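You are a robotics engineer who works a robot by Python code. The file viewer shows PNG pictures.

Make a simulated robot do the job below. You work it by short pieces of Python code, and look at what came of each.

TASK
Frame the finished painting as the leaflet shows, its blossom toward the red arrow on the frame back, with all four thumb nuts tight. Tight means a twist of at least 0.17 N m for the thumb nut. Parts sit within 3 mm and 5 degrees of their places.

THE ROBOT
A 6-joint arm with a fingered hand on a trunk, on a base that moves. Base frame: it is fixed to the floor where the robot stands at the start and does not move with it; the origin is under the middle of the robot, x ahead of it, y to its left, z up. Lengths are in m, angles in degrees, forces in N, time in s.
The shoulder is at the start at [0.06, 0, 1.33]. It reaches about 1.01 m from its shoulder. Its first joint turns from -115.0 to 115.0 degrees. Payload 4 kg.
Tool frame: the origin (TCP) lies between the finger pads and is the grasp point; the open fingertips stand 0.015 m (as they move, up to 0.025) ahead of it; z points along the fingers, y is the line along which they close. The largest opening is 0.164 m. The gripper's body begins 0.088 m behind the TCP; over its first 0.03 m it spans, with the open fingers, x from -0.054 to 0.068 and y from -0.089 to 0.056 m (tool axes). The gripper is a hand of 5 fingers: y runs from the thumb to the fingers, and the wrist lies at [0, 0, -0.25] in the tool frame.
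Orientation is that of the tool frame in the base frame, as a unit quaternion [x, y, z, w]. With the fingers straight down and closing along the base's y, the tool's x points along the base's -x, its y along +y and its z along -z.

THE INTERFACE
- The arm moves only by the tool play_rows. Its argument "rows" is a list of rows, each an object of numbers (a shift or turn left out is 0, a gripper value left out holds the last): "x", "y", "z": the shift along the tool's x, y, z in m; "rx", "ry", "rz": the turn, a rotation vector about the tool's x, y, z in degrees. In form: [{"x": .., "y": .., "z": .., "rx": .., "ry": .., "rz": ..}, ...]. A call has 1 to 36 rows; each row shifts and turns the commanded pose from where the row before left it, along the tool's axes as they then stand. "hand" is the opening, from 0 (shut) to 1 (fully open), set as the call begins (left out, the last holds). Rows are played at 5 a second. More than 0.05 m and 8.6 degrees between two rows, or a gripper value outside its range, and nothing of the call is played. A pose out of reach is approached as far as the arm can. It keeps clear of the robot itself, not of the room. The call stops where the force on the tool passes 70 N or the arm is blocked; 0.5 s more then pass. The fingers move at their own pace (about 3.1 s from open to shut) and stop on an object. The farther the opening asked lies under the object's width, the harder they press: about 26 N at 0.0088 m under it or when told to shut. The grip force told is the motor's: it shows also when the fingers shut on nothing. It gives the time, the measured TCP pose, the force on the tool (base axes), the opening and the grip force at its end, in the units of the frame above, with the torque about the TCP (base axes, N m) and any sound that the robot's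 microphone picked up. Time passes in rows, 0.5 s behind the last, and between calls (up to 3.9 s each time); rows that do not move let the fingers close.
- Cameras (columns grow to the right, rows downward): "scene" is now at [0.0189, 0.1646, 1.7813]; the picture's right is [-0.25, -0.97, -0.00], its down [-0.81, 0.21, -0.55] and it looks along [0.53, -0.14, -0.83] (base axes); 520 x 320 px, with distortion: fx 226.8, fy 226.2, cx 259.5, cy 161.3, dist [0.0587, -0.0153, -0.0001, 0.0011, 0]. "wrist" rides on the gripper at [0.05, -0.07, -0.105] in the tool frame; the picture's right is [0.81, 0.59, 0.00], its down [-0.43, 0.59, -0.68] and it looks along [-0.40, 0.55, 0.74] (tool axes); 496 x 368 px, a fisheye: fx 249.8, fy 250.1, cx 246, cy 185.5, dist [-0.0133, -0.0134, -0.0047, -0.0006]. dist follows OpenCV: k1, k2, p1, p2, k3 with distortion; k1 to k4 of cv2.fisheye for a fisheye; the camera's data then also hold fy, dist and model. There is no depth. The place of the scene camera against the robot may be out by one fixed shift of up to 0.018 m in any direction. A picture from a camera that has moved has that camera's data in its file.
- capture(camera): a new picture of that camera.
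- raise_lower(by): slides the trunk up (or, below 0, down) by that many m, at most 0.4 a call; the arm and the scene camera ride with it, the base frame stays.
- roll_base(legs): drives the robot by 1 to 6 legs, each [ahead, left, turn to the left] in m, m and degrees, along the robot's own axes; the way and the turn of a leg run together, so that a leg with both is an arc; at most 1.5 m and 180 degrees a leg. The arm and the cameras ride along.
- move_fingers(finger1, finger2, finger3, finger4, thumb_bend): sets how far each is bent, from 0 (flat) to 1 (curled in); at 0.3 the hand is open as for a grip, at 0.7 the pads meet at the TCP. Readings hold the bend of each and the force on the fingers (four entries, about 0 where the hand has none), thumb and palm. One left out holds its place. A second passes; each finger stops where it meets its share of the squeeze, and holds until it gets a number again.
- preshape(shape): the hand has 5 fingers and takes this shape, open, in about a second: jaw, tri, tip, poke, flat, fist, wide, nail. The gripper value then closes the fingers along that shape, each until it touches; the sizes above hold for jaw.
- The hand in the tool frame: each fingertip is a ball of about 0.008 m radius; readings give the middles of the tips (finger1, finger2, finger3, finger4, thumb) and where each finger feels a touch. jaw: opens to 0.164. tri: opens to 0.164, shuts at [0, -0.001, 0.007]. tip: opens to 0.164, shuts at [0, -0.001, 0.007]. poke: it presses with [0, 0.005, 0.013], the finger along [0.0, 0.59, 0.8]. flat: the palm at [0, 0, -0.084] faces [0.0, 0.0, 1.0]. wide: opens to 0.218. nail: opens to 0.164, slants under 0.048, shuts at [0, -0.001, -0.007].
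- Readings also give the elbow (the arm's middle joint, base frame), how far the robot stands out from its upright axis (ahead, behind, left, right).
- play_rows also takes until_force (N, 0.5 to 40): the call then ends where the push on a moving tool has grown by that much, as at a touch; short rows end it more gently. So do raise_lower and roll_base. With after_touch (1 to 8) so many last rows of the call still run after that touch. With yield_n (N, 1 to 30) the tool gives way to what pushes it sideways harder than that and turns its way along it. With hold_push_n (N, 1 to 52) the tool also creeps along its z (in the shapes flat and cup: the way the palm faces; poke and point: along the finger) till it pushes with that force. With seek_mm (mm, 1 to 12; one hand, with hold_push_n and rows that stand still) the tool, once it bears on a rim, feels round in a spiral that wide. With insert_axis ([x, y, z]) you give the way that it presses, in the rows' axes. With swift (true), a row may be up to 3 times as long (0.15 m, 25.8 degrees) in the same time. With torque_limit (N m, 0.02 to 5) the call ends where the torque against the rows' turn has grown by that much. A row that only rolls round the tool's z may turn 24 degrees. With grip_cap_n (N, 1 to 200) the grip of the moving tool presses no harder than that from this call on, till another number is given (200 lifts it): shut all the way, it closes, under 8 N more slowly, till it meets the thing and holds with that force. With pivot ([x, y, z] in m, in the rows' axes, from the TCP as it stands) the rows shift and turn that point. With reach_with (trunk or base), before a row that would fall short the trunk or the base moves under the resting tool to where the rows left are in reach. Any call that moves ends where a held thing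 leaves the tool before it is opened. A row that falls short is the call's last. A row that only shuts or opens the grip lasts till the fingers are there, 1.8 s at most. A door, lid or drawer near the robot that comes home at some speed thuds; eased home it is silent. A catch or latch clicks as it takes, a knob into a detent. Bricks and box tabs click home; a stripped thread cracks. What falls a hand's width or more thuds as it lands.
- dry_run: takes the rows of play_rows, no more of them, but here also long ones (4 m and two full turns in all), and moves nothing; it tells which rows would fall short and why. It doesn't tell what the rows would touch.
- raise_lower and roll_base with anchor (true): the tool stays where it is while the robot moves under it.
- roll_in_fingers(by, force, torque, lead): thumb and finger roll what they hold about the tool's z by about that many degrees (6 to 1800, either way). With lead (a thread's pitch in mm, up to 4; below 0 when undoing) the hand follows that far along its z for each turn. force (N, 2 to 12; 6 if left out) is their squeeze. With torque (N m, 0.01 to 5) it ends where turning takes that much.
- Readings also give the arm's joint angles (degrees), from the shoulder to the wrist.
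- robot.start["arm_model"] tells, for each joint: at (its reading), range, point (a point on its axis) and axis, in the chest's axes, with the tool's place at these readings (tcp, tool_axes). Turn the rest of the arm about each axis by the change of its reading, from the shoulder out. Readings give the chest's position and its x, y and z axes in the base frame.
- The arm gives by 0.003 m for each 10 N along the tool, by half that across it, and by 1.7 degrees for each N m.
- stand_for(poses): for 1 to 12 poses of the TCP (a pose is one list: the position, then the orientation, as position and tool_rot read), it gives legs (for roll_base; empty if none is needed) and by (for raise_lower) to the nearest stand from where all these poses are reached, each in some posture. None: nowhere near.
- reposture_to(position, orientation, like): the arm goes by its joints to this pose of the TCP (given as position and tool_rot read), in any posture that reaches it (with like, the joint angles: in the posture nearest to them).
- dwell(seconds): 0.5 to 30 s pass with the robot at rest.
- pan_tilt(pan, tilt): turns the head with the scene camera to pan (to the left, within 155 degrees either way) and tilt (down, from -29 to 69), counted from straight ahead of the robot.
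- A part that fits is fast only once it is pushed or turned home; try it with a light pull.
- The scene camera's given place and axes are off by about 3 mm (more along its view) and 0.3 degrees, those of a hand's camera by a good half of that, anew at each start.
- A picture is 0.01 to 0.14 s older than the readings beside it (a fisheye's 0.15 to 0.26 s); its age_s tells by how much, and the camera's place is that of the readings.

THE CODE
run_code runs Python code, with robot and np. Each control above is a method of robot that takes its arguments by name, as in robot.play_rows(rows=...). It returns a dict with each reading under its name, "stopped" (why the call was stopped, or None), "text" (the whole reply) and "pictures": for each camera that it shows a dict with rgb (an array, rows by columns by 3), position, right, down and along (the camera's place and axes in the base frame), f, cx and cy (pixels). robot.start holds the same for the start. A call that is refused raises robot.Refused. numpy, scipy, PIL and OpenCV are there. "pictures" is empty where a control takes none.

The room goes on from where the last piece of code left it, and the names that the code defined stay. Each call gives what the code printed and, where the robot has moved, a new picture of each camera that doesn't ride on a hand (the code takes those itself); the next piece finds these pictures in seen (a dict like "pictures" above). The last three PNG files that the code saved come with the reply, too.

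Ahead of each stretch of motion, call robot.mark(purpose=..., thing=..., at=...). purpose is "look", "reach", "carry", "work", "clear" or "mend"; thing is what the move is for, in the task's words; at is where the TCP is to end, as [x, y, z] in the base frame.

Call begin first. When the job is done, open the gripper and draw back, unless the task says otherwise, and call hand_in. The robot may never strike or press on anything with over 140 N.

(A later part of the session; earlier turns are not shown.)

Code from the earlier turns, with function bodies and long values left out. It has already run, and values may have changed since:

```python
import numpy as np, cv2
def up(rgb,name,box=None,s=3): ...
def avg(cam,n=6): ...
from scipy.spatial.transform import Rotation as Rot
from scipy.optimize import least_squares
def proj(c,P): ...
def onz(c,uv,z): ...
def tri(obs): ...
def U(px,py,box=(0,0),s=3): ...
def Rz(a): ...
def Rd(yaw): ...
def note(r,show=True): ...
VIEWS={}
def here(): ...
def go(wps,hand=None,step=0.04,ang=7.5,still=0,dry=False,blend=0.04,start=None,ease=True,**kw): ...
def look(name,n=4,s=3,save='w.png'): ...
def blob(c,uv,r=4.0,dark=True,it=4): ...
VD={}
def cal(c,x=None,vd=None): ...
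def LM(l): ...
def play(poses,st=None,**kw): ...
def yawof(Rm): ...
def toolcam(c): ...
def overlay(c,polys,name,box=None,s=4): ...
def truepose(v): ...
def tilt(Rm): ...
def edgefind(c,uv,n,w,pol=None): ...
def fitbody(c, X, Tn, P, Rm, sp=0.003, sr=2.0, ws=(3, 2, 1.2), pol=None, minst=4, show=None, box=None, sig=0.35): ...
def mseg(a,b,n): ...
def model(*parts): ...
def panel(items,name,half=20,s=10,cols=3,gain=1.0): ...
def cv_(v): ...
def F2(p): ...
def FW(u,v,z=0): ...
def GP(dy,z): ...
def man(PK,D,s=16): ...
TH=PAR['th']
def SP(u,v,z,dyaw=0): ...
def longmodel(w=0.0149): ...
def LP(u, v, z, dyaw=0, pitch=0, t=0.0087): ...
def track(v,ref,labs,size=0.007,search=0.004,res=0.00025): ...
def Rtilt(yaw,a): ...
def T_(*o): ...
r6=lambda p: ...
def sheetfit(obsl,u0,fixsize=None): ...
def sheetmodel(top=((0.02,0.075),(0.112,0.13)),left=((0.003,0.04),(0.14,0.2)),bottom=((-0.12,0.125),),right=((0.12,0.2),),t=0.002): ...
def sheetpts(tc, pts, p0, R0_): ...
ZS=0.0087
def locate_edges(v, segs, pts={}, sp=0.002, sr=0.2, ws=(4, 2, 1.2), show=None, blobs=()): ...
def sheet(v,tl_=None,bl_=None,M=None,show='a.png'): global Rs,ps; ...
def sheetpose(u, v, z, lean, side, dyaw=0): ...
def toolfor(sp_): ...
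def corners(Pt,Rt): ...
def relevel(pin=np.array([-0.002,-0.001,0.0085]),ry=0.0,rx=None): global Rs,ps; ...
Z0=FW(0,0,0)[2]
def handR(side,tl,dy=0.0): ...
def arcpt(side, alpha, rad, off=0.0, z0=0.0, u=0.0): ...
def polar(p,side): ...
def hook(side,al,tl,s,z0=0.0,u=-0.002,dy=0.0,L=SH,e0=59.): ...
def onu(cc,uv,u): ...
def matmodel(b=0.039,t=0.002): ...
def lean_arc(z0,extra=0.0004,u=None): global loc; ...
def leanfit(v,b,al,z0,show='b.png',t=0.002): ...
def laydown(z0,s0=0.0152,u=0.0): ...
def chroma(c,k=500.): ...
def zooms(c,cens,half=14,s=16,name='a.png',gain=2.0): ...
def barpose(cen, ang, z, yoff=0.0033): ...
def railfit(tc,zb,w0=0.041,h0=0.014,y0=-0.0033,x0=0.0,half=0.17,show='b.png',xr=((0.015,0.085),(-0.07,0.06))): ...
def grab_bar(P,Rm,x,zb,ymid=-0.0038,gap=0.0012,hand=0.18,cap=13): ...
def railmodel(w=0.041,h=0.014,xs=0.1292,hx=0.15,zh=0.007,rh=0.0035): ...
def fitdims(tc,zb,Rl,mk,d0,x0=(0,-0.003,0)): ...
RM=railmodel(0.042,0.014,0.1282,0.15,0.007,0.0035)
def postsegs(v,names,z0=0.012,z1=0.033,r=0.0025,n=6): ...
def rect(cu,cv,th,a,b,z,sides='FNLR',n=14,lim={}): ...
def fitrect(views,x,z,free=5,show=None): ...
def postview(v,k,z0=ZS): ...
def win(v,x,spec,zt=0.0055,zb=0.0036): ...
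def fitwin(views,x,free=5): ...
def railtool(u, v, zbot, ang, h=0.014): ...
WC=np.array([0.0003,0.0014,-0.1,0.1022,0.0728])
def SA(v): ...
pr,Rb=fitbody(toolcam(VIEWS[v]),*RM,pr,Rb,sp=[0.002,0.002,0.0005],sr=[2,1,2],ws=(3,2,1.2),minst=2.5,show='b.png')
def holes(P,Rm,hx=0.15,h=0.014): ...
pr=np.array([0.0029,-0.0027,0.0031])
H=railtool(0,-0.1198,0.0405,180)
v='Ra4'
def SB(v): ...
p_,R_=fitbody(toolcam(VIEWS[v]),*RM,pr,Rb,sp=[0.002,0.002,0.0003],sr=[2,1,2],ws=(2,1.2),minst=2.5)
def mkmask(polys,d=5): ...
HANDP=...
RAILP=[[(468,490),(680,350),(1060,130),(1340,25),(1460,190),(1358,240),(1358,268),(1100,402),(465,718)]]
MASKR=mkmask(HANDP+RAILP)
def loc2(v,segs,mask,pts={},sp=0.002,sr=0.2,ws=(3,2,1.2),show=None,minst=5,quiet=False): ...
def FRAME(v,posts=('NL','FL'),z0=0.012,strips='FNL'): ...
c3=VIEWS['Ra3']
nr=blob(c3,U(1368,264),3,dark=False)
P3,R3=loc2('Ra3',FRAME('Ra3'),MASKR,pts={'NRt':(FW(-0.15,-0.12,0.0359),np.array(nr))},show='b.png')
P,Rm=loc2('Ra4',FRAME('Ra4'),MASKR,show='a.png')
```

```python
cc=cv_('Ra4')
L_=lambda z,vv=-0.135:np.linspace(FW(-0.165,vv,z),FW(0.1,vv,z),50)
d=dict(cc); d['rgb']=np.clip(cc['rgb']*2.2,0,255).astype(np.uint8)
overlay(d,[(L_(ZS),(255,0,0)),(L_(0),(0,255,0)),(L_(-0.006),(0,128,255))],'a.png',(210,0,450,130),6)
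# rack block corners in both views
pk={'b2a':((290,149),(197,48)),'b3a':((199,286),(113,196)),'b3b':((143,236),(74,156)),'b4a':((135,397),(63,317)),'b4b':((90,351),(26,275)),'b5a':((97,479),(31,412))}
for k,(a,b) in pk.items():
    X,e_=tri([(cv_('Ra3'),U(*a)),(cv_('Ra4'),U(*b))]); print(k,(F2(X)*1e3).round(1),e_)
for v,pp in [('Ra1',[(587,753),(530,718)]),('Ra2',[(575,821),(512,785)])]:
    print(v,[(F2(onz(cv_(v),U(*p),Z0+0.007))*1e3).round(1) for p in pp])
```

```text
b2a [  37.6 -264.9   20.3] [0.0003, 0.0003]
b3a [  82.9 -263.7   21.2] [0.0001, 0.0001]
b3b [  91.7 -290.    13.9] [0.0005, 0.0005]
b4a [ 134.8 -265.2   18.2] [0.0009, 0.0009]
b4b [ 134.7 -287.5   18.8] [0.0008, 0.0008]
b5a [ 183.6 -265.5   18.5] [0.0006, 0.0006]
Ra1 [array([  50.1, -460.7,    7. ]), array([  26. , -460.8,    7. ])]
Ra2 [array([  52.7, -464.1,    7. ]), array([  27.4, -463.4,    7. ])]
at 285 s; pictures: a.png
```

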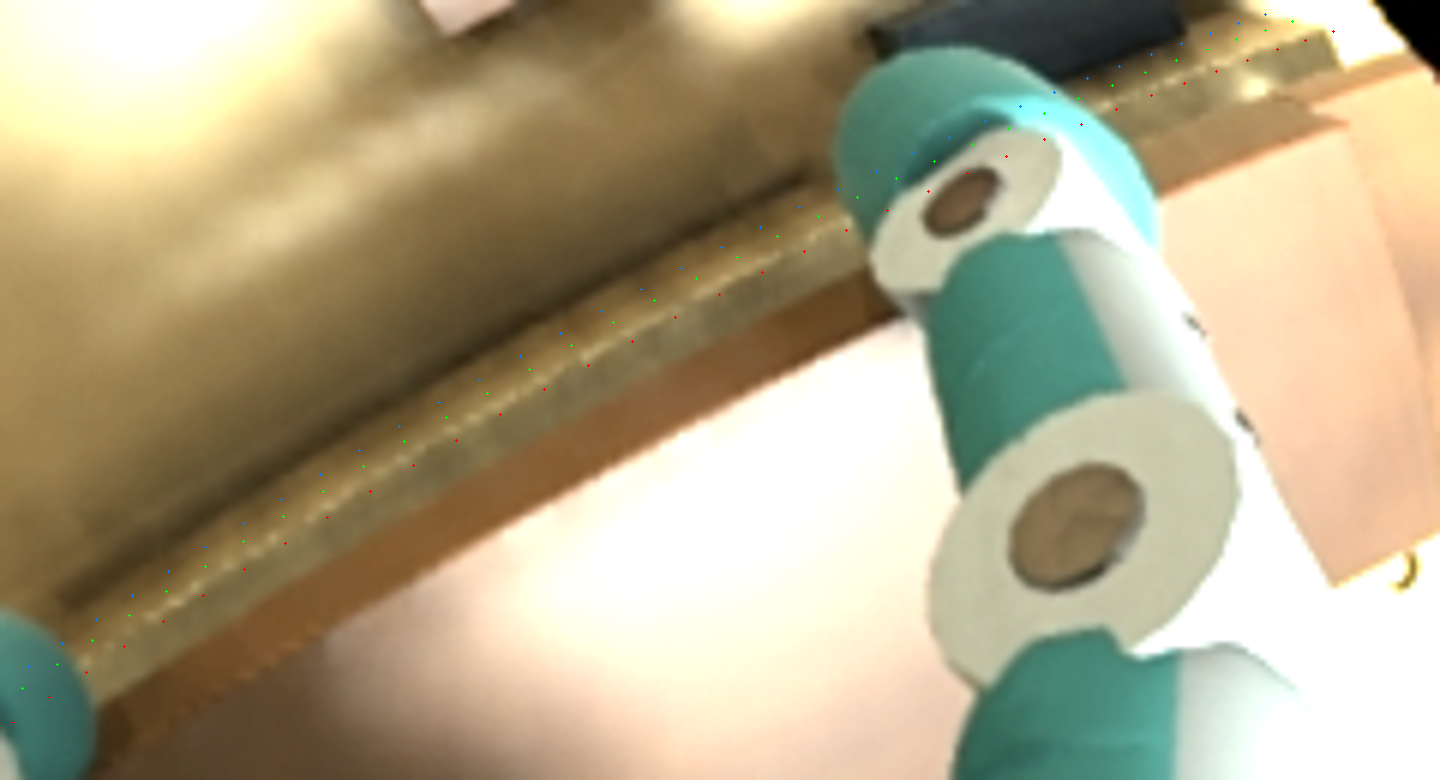

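```python
Rb=Rot.from_rotvec(np.radians([-0.45,0.56,0.27])).as_matrix()
st=(P+FW(0,0.0006,0)-FW(0,0,0),Rz(0.04)@Rm); print(holes(*st))
def lower(st,u,v,ang,zs,**kw):
    poses=[railtool(u,v,z,ang) for z in zs]; return play(poses,st,**kw)
zs=list(np.arange(0.0385,0.0305,-0.001))+list(np.arange(0.029,0.0125,-0.003))+list(np.arange(0.012,0.006,-0.001))
r=lower(st,0,-0.12,180,zs,until_force=3.0,still=2)
print(holes(*here()))
c=look('Ra5',n=6)
```

```text
[[-149.9 -120.1   39.8]
 [ 150.1 -120.7   39.9]]
t=287.8 P [0.6361, -0.1787, 0.9205] z [ 0.01  -0.005 -1.   ] y [-0.15   0.989 -0.007] F [-0.2, 1.7, -0.7] T [0.03, 0.01, 0.11] w 0.0452 g 13.3 stop stopped in row 13: the force on the tool changed by as much as was asked; the commanded pose now lies on the row's line, as far along as the tool got
   > touch: [[0.0881, -0.0236, -0.002], [0.0168, 0.0183, 0.0055], [-0.0179, 0.0161, 0.0058], -, [0.0005, -0.0236, 0.006]]
   > joints allow a turn about the tool's z of: [250.0, -90.0]
   > stopped in row 13: the force on the tool changed by as much as was asked; the commanded pose now lies on the row's line, as far along as the tool got
   cam-TCP [ 0.6345 -0.1771  0.9217] yaw 8.59
[[-151.  -119.9   21.8]
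 [ 149.  -119.6   22.2]]
at 288 s; pictures: scene, w.png
```

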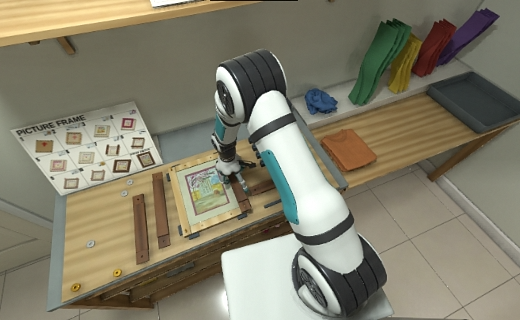

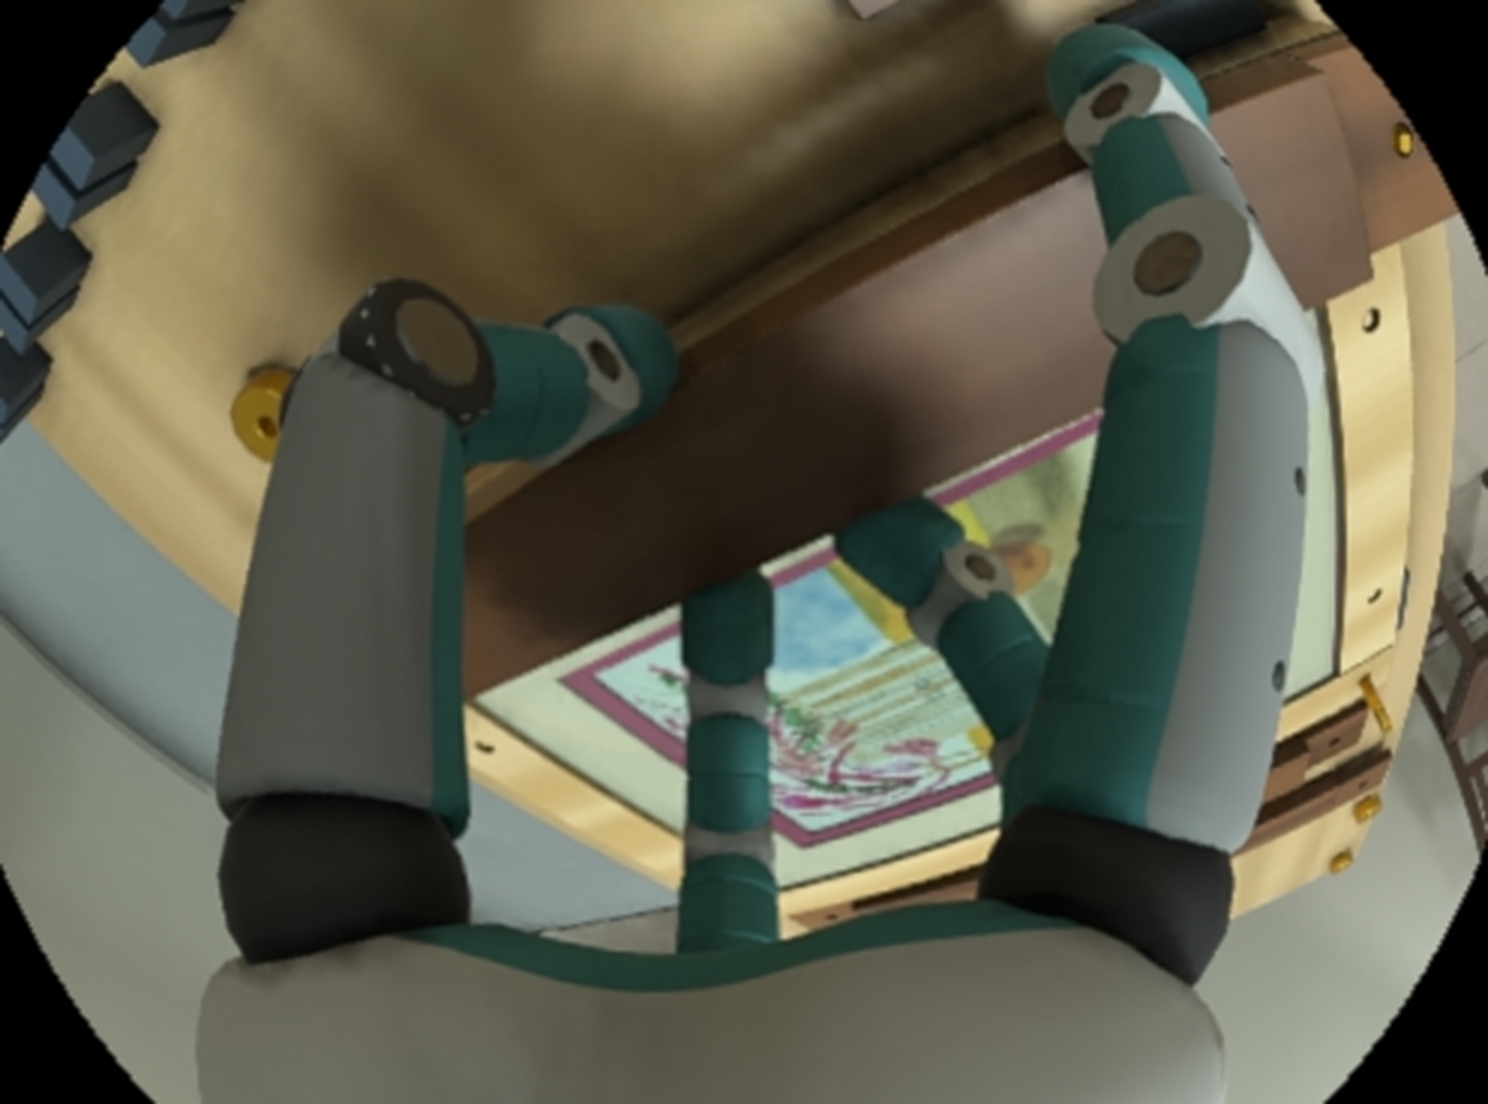

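```python
v='Ra5'; VD[v]=np.zeros(6)
P,Rm=loc2(v,FRAME(v),MASKR)
R0b=Rot.from_rotvec(np.radians([-0.5,3.2,0.3])).as_matrix()
p_,R_=fitbody(toolcam(VIEWS[v]),*RM,pr,R0b,sp=[0.002,0.002,0.0005],sr=[2,2,2],ws=(4,3,2,1.2),minst=2.5,show='b.png')
print(p_,np.degrees(Rot.from_matrix(R_).as_rotvec()))
print(np.array([(F2(P+Rm@(p_+R_@[s_*0.15,0,0.014]))*1e3).round(1) for s_ in (1,-1)]))
up(avg('scene',4)['rgb'],'s.png',(190,130,280,230),10)
```

```text
Ra5 n 125/127 med 0.24 px {} vd [-0.6  3.3 -0.8] [-0.37 -0.2   0.1 ] sd [0.83 0.39 0.44]
  by edge {0: -0.39, 1: 1.05, 2: -0.68, 4: 0.41, 5: 0.23, 6: 0.15, 7: -0.03, 8: -0.2, 9: -0.34, 10: 0.11}
  pose [ 0.0019 -0.1143  0.0379] yaw-TH 0.44 tilt [-0.49 -0.86]
fit n=84/84 med|e| 0.18 px; P [ 0.0032 -0.0024  0.0039] rot [0.33 0.12 0.04] sd mm [0.39 0.17 0.3 ] deg [0.3  0.18 0.14]
[ 0.0032 -0.0024  0.0039] [-0.1723  3.3152  0.3493]
[[-151.7 -117.1   26.7]
 [ 148.  -116.8   13.4]]
at 288 s; pictures: b.png, s.png
```

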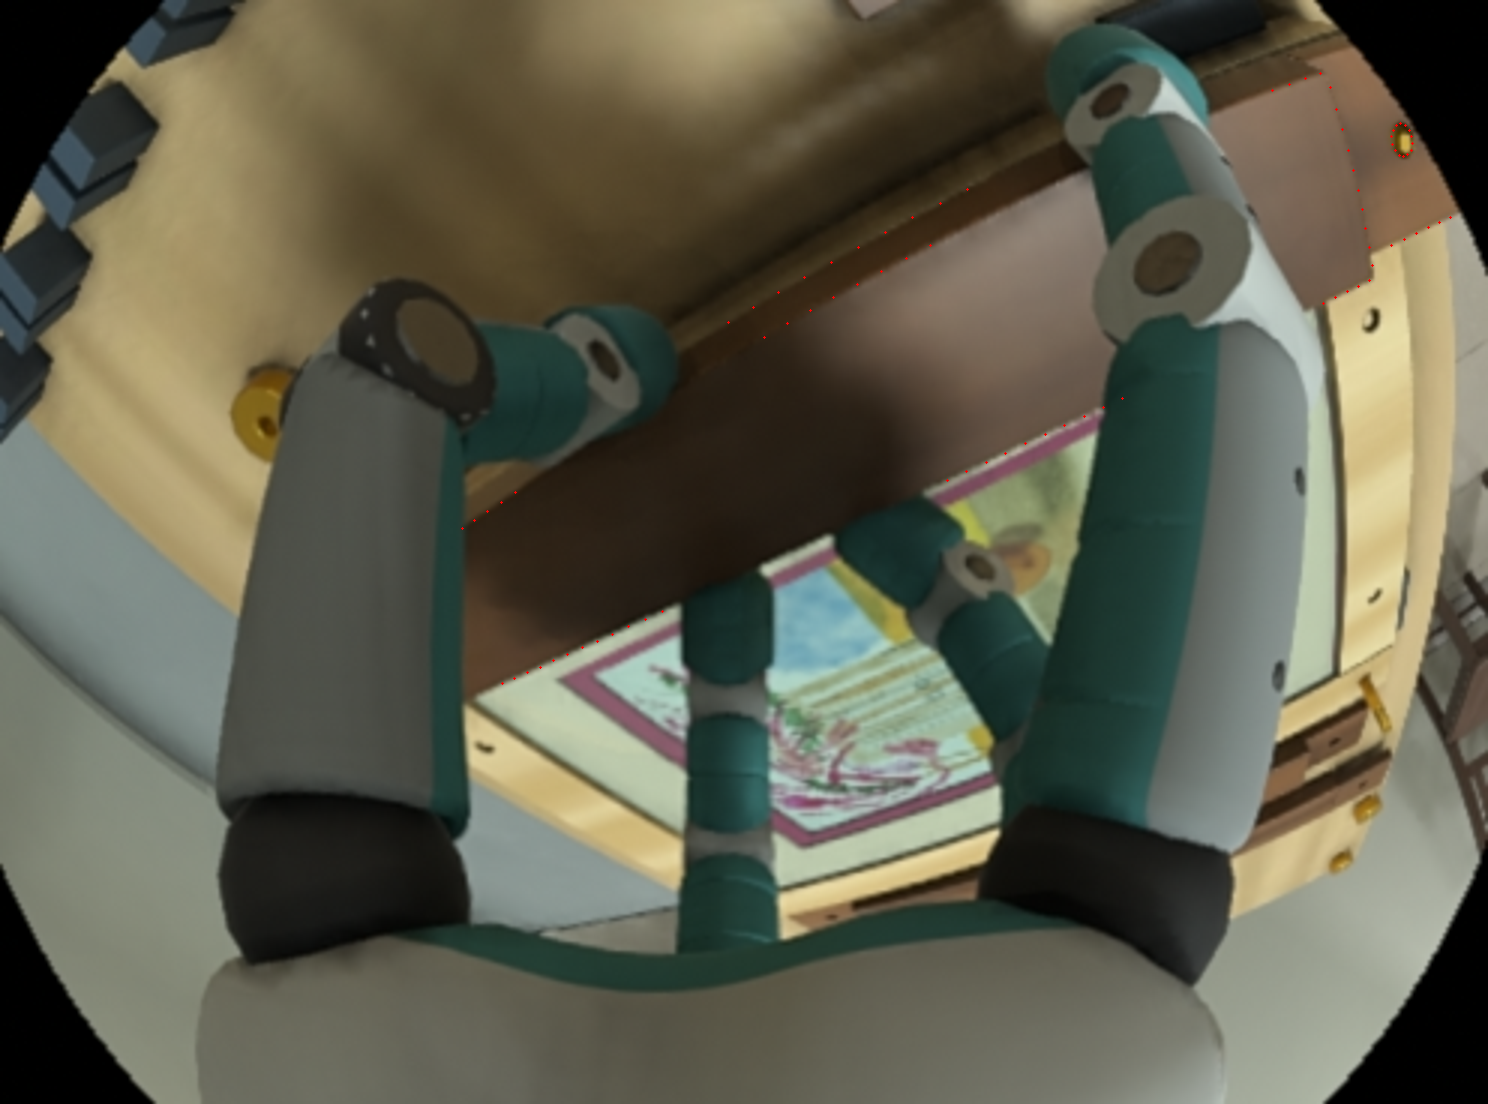

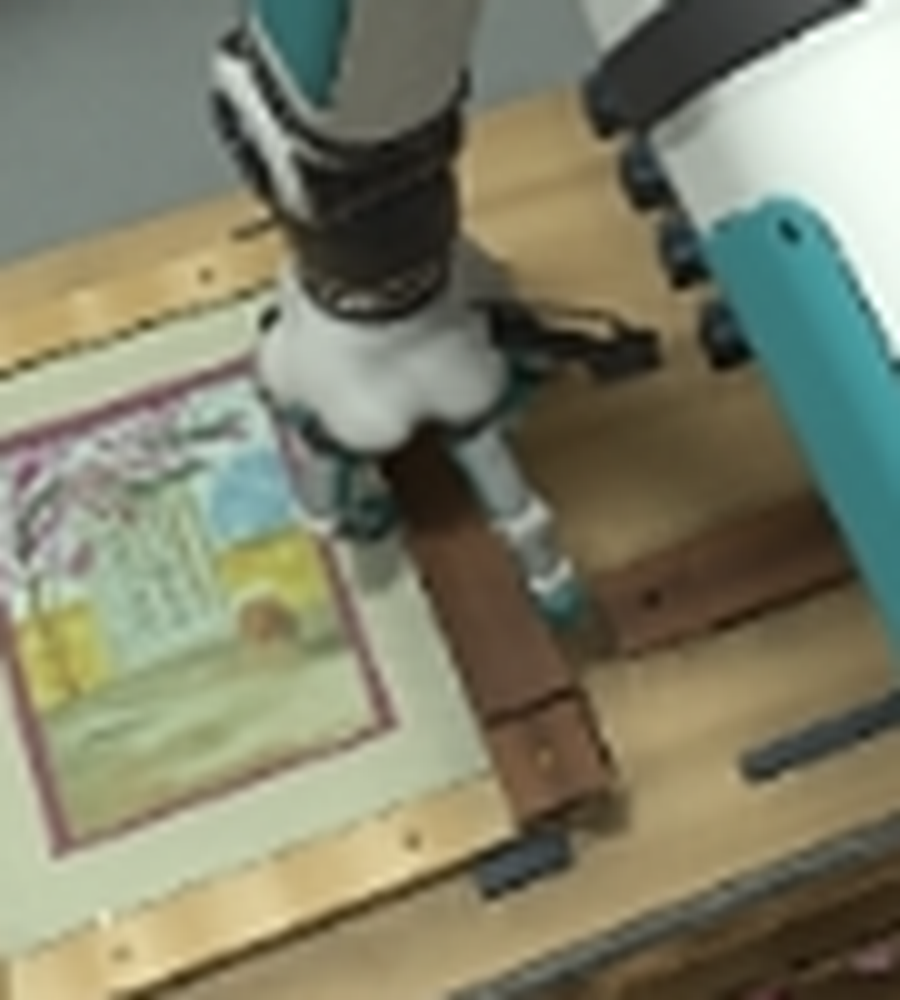

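```python
st=here(); ev=FW(0,1,0)-FW(0,0,0)
poses=[(st[0]+ev*0.0005*min(i,2)+[0,0,-0.0015*i+0.0005],st[1]) for i in range(1,11)]
r=play(poses,st,until_force=6,still=2)
v='Ra6'; c=look(v,n=6)
p_,R_=fitbody(toolcam(VIEWS[v]),*RM,pr,Rb,sp=[0.002,0.002,0.0005],sr=[2,2,2],ws=(5,3,2,1.2),minst=2.5)
P,Rm=here(); print(p_,np.degrees(Rot.from_matrix(R_).as_rotvec()))
print(np.array([(F2(P+Rm@(p_+R_@[s_*0.15,0,0.014]))*1e3).round(1) for s_ in (1,-1)]))
```

```text
t=289.9 P [0.6362, -0.1777, 0.9143] z [ 0.012 -0.005 -1.   ] y [-0.148  0.989 -0.007] F [0.4, -0.2, -1.3] T [-0.01, 0.02, 0.05] w 0.046 g 12.6 stop stopped in row 8: the force on the tool changed by as much as was asked; the commanded pose now lies on the row's line, as far along as the tool got
   > touch: [[0.0877, -0.0239, -0.0033], [0.0176, 0.0181, 0.0056], [-0.016, 0.0174, 0.0069], -, [-0.0009, -0.0249, 0.0071]]
   > joints allow a turn about the tool's z of: [250.0, -90.0]
   > stopped in row 8: the force on the tool changed by as much as was asked; the commanded pose now lies on the row's line, as far along as the tool got
   cam-TCP [ 0.6344 -0.1764  0.9149] yaw 8.51
fit n=83/84 med|e| 0.23 px; P [ 0.0002 -0.0045  0.0002] rot [ 2.88  2.92 -0.01] sd mm [0.48 0.24 0.41] deg [0.37 0.17 0.13]
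[ 0.0002 -0.0045  0.0002] [2.4365 3.4706 0.2886]
[[-148.8 -121.2   25.5]
 [ 150.9 -121.8   10.9]]
at 290 s; pictures: scene, w.png
```

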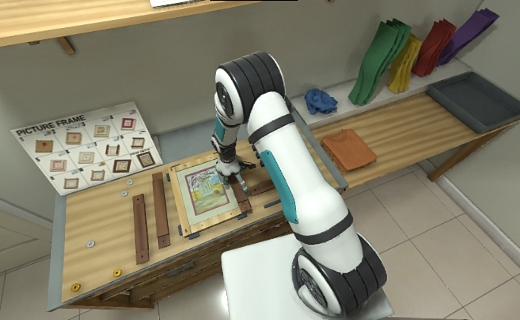

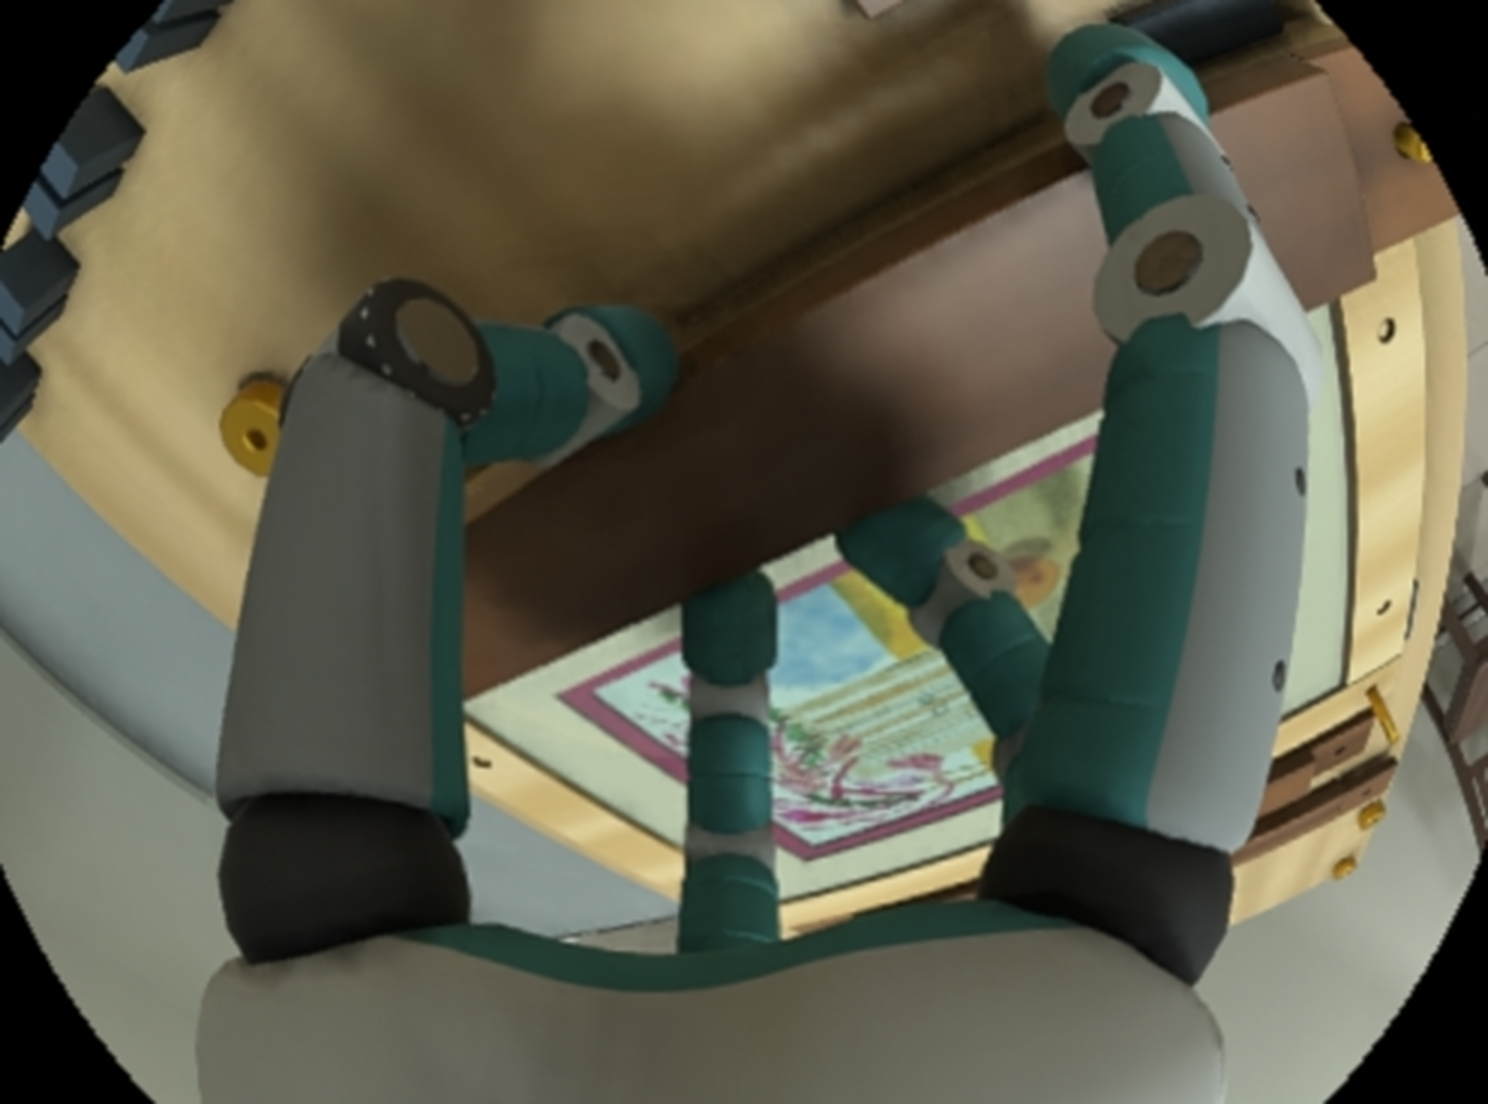

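```python
st=here(); far=st[0]+st[1]@(np.array([0.003,-0.0027,0.0035])+Rot.from_rotvec(np.radians([-0.2,3.4,0.3])).as_matrix()@[-0.17,0,0.014]); print(F2(far))
poses=[]
for a in np.linspace(0.35,2.8,8):
    Ra=Rot.from_rotvec(-ev*np.radians(a)).as_matrix(); poses.append((far+Ra@(st[0]-far),Ra@st[1]))
print([F2(p[0]).round(4).tolist() for p in poses[::3]],F2(poses[-1][0]),np.degrees(Rot.from_matrix(st[1].T@poses[-1][1]).as_rotvec()))
r=play(poses,st,until_force=5,still=2)
v='Ra7'; c=look(v,n=6)
```

```text
[ 0.1681 -0.1192  0.0068]
[[0.0017, -0.1163, 0.0313], [0.0013, -0.1163, 0.0283], [0.001, -0.1163, 0.0252]] [ 0.0008 -0.1163  0.0242] [ 0.0127 -2.7999  0.0151]
t=292.1 P [0.6345, -0.1775, 0.9073] z [ 0.058 -0.004 -0.998] y [-0.151  0.988 -0.012] F [0.2, -0.4, -0.2] T [0.0, 0.04, -0.01] w 0.0459 g 13.0 stop None
   > mean force: [0.01, -0.54, -0.13]
   > touch: [[0.0881, -0.0244, -0.0022], [0.0173, 0.0185, 0.0052], [-0.0175, 0.0168, 0.0052], -, [-0.0001, -0.025, 0.0057]]
   > joints allow a turn about the tool's z of: [250.0, -90.0]
   cam-TCP [ 0.6344 -0.1769  0.9076] yaw 8.65
at 292 s; pictures: scene, w.png
```

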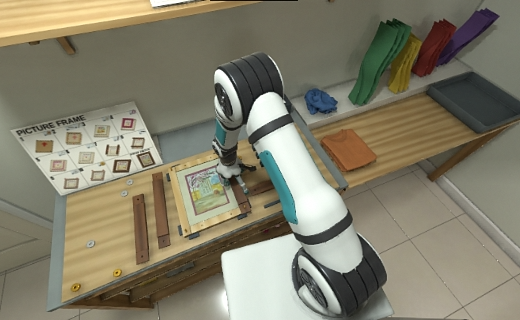

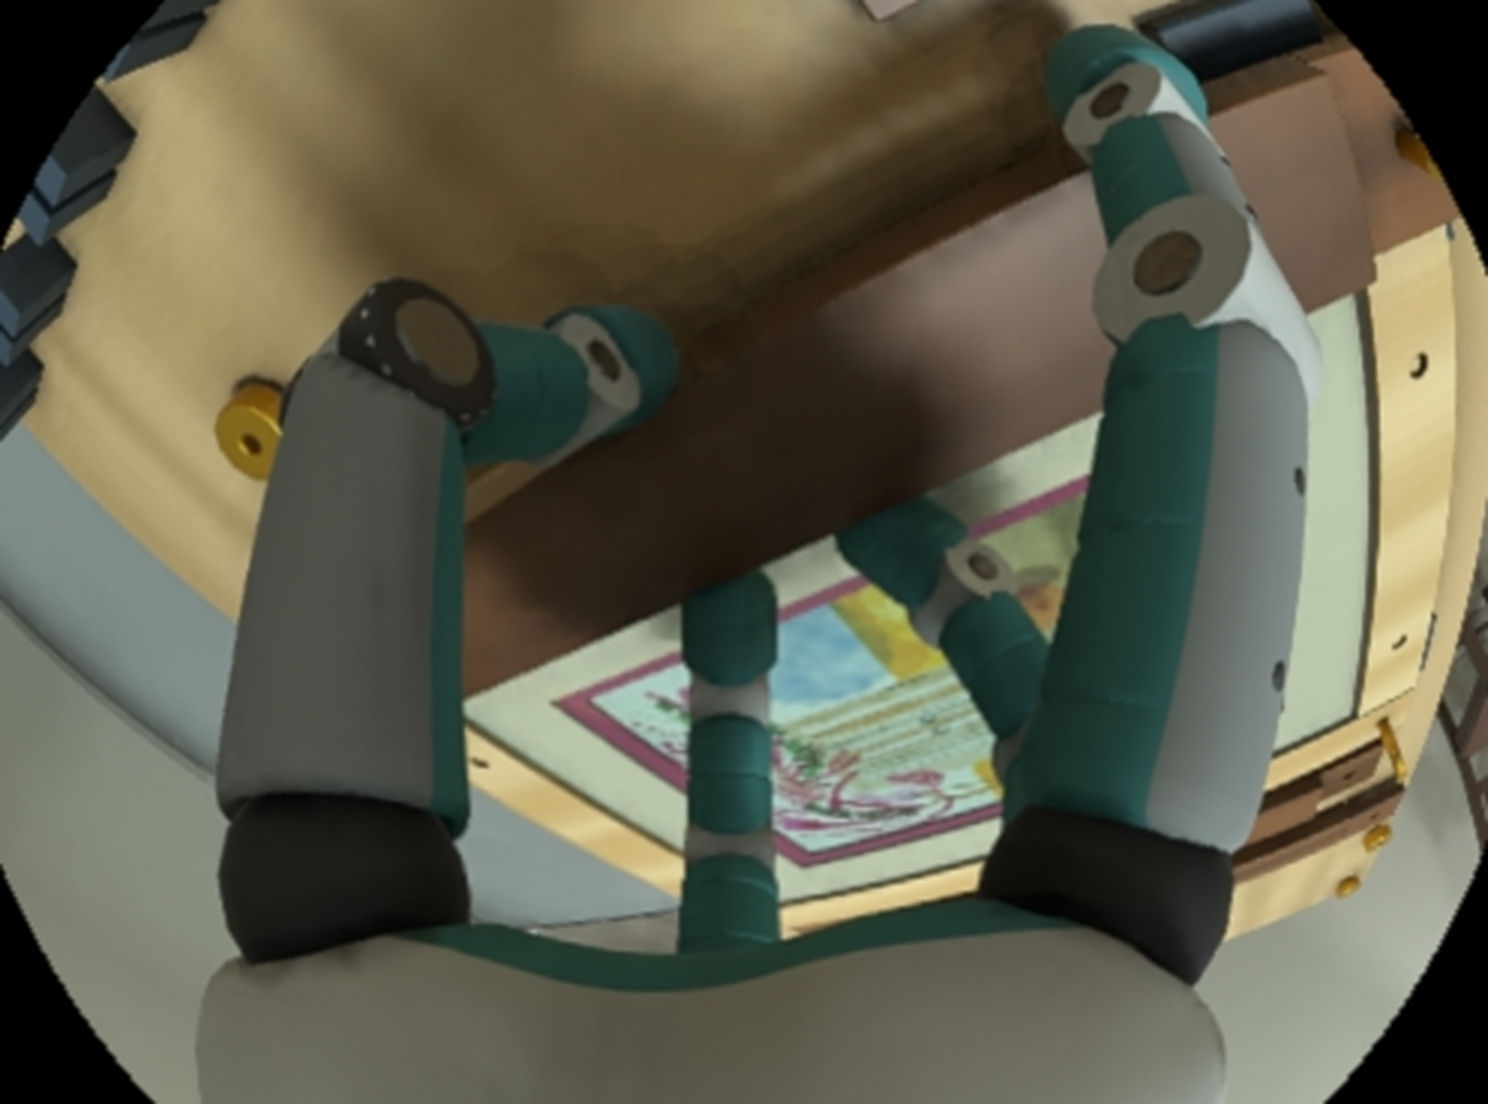

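```python
robot.mark(purpose='clear',thing='long dark rail',at=[float(x) for x in FW(0,-0.115,0.06)])
r=note(robot.play_rows(rows=[dict(x=0.0)]*2,hand=0.33))
hf=F2(LM('RLLf')); hn=F2(LM('RLLn')); cen=(hf+hn)/2; ang=np.degrees(np.arctan2(*(hf-hn)[[1,0]])); print(cen,ang)
G=barpose(cen,ang,0.032,0.0038); print(F2(G[0]),yawof(G[1])-TH)
robot.mark(purpose='reach',thing='second long dark rail',at=[float(x) for x in barpose(cen,ang,0.004)[0]])
P,Rm=here()
w1=(P+[0,0,0.035],Rd(TH)); w2=(FW(0,0.03,0.095),Rd(TH-90)); w3=(np.r_[G[0][:2],Z0+0.065],G[1])
go([w1,w2,w3,G],step=0.02,ang=7.8,blend=0.02,dry=True)
r=go([w1,w2,w3,G],step=0.02,ang=7.8,still=2,blend=0.02)
c=look('Rb1',n=6)
up(avg('scene',4)['rgb'],'s.png',(150,130,280,250),8)
```

```text
t=293.8 P [0.6338, -0.1788, 0.9069] z [ 0.058 -0.004 -0.998] y [-0.151  0.988 -0.012] F [-0.3, -0.3, 0.0] T [-0.03, -0.03, 0.0] w 0.0543 g 0.0 stop None
   > mean force: [-0.3, -0.24, 0.21]
   > joints allow a turn about the tool's z of: [250.0, -90.0]
[ 0.0021  0.1981 -0.0053] -4.196233787723829
[0.0018 0.1943 0.032 ] -184.19623378772383
30 rows every row is in reach
fingertips at the last pose, as now bent (base frame): [[0.693, 0.173, 0.921], [0.612, 0.104, 0.91], [0.572, 0.101, 0.909], [0.482, 0.156, 0.919], [0.587, 0.164, 0.91]]
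t=300.4 P [0.589, 0.1316, 0.9151] z [-0.002  0.008 -1.   ] y [ 0.074 -0.997 -0.008] F [0.7, 0.6, -0.4] T [-0.01, 0.0, 0.03] w 0.055 g 0.0 stop None
   > mean force: [-0.1, 0.35, 0.25]
   > joints allow a turn about the tool's z of: [40.0, -300.0]
   cam-TCP [0.589  0.1305 0.9143] err mm [-0.7 -0.5 -0.3] deg [ 0.26 -0.01  0.04]
at 300 s; pictures: scene, w.png, s.png
```

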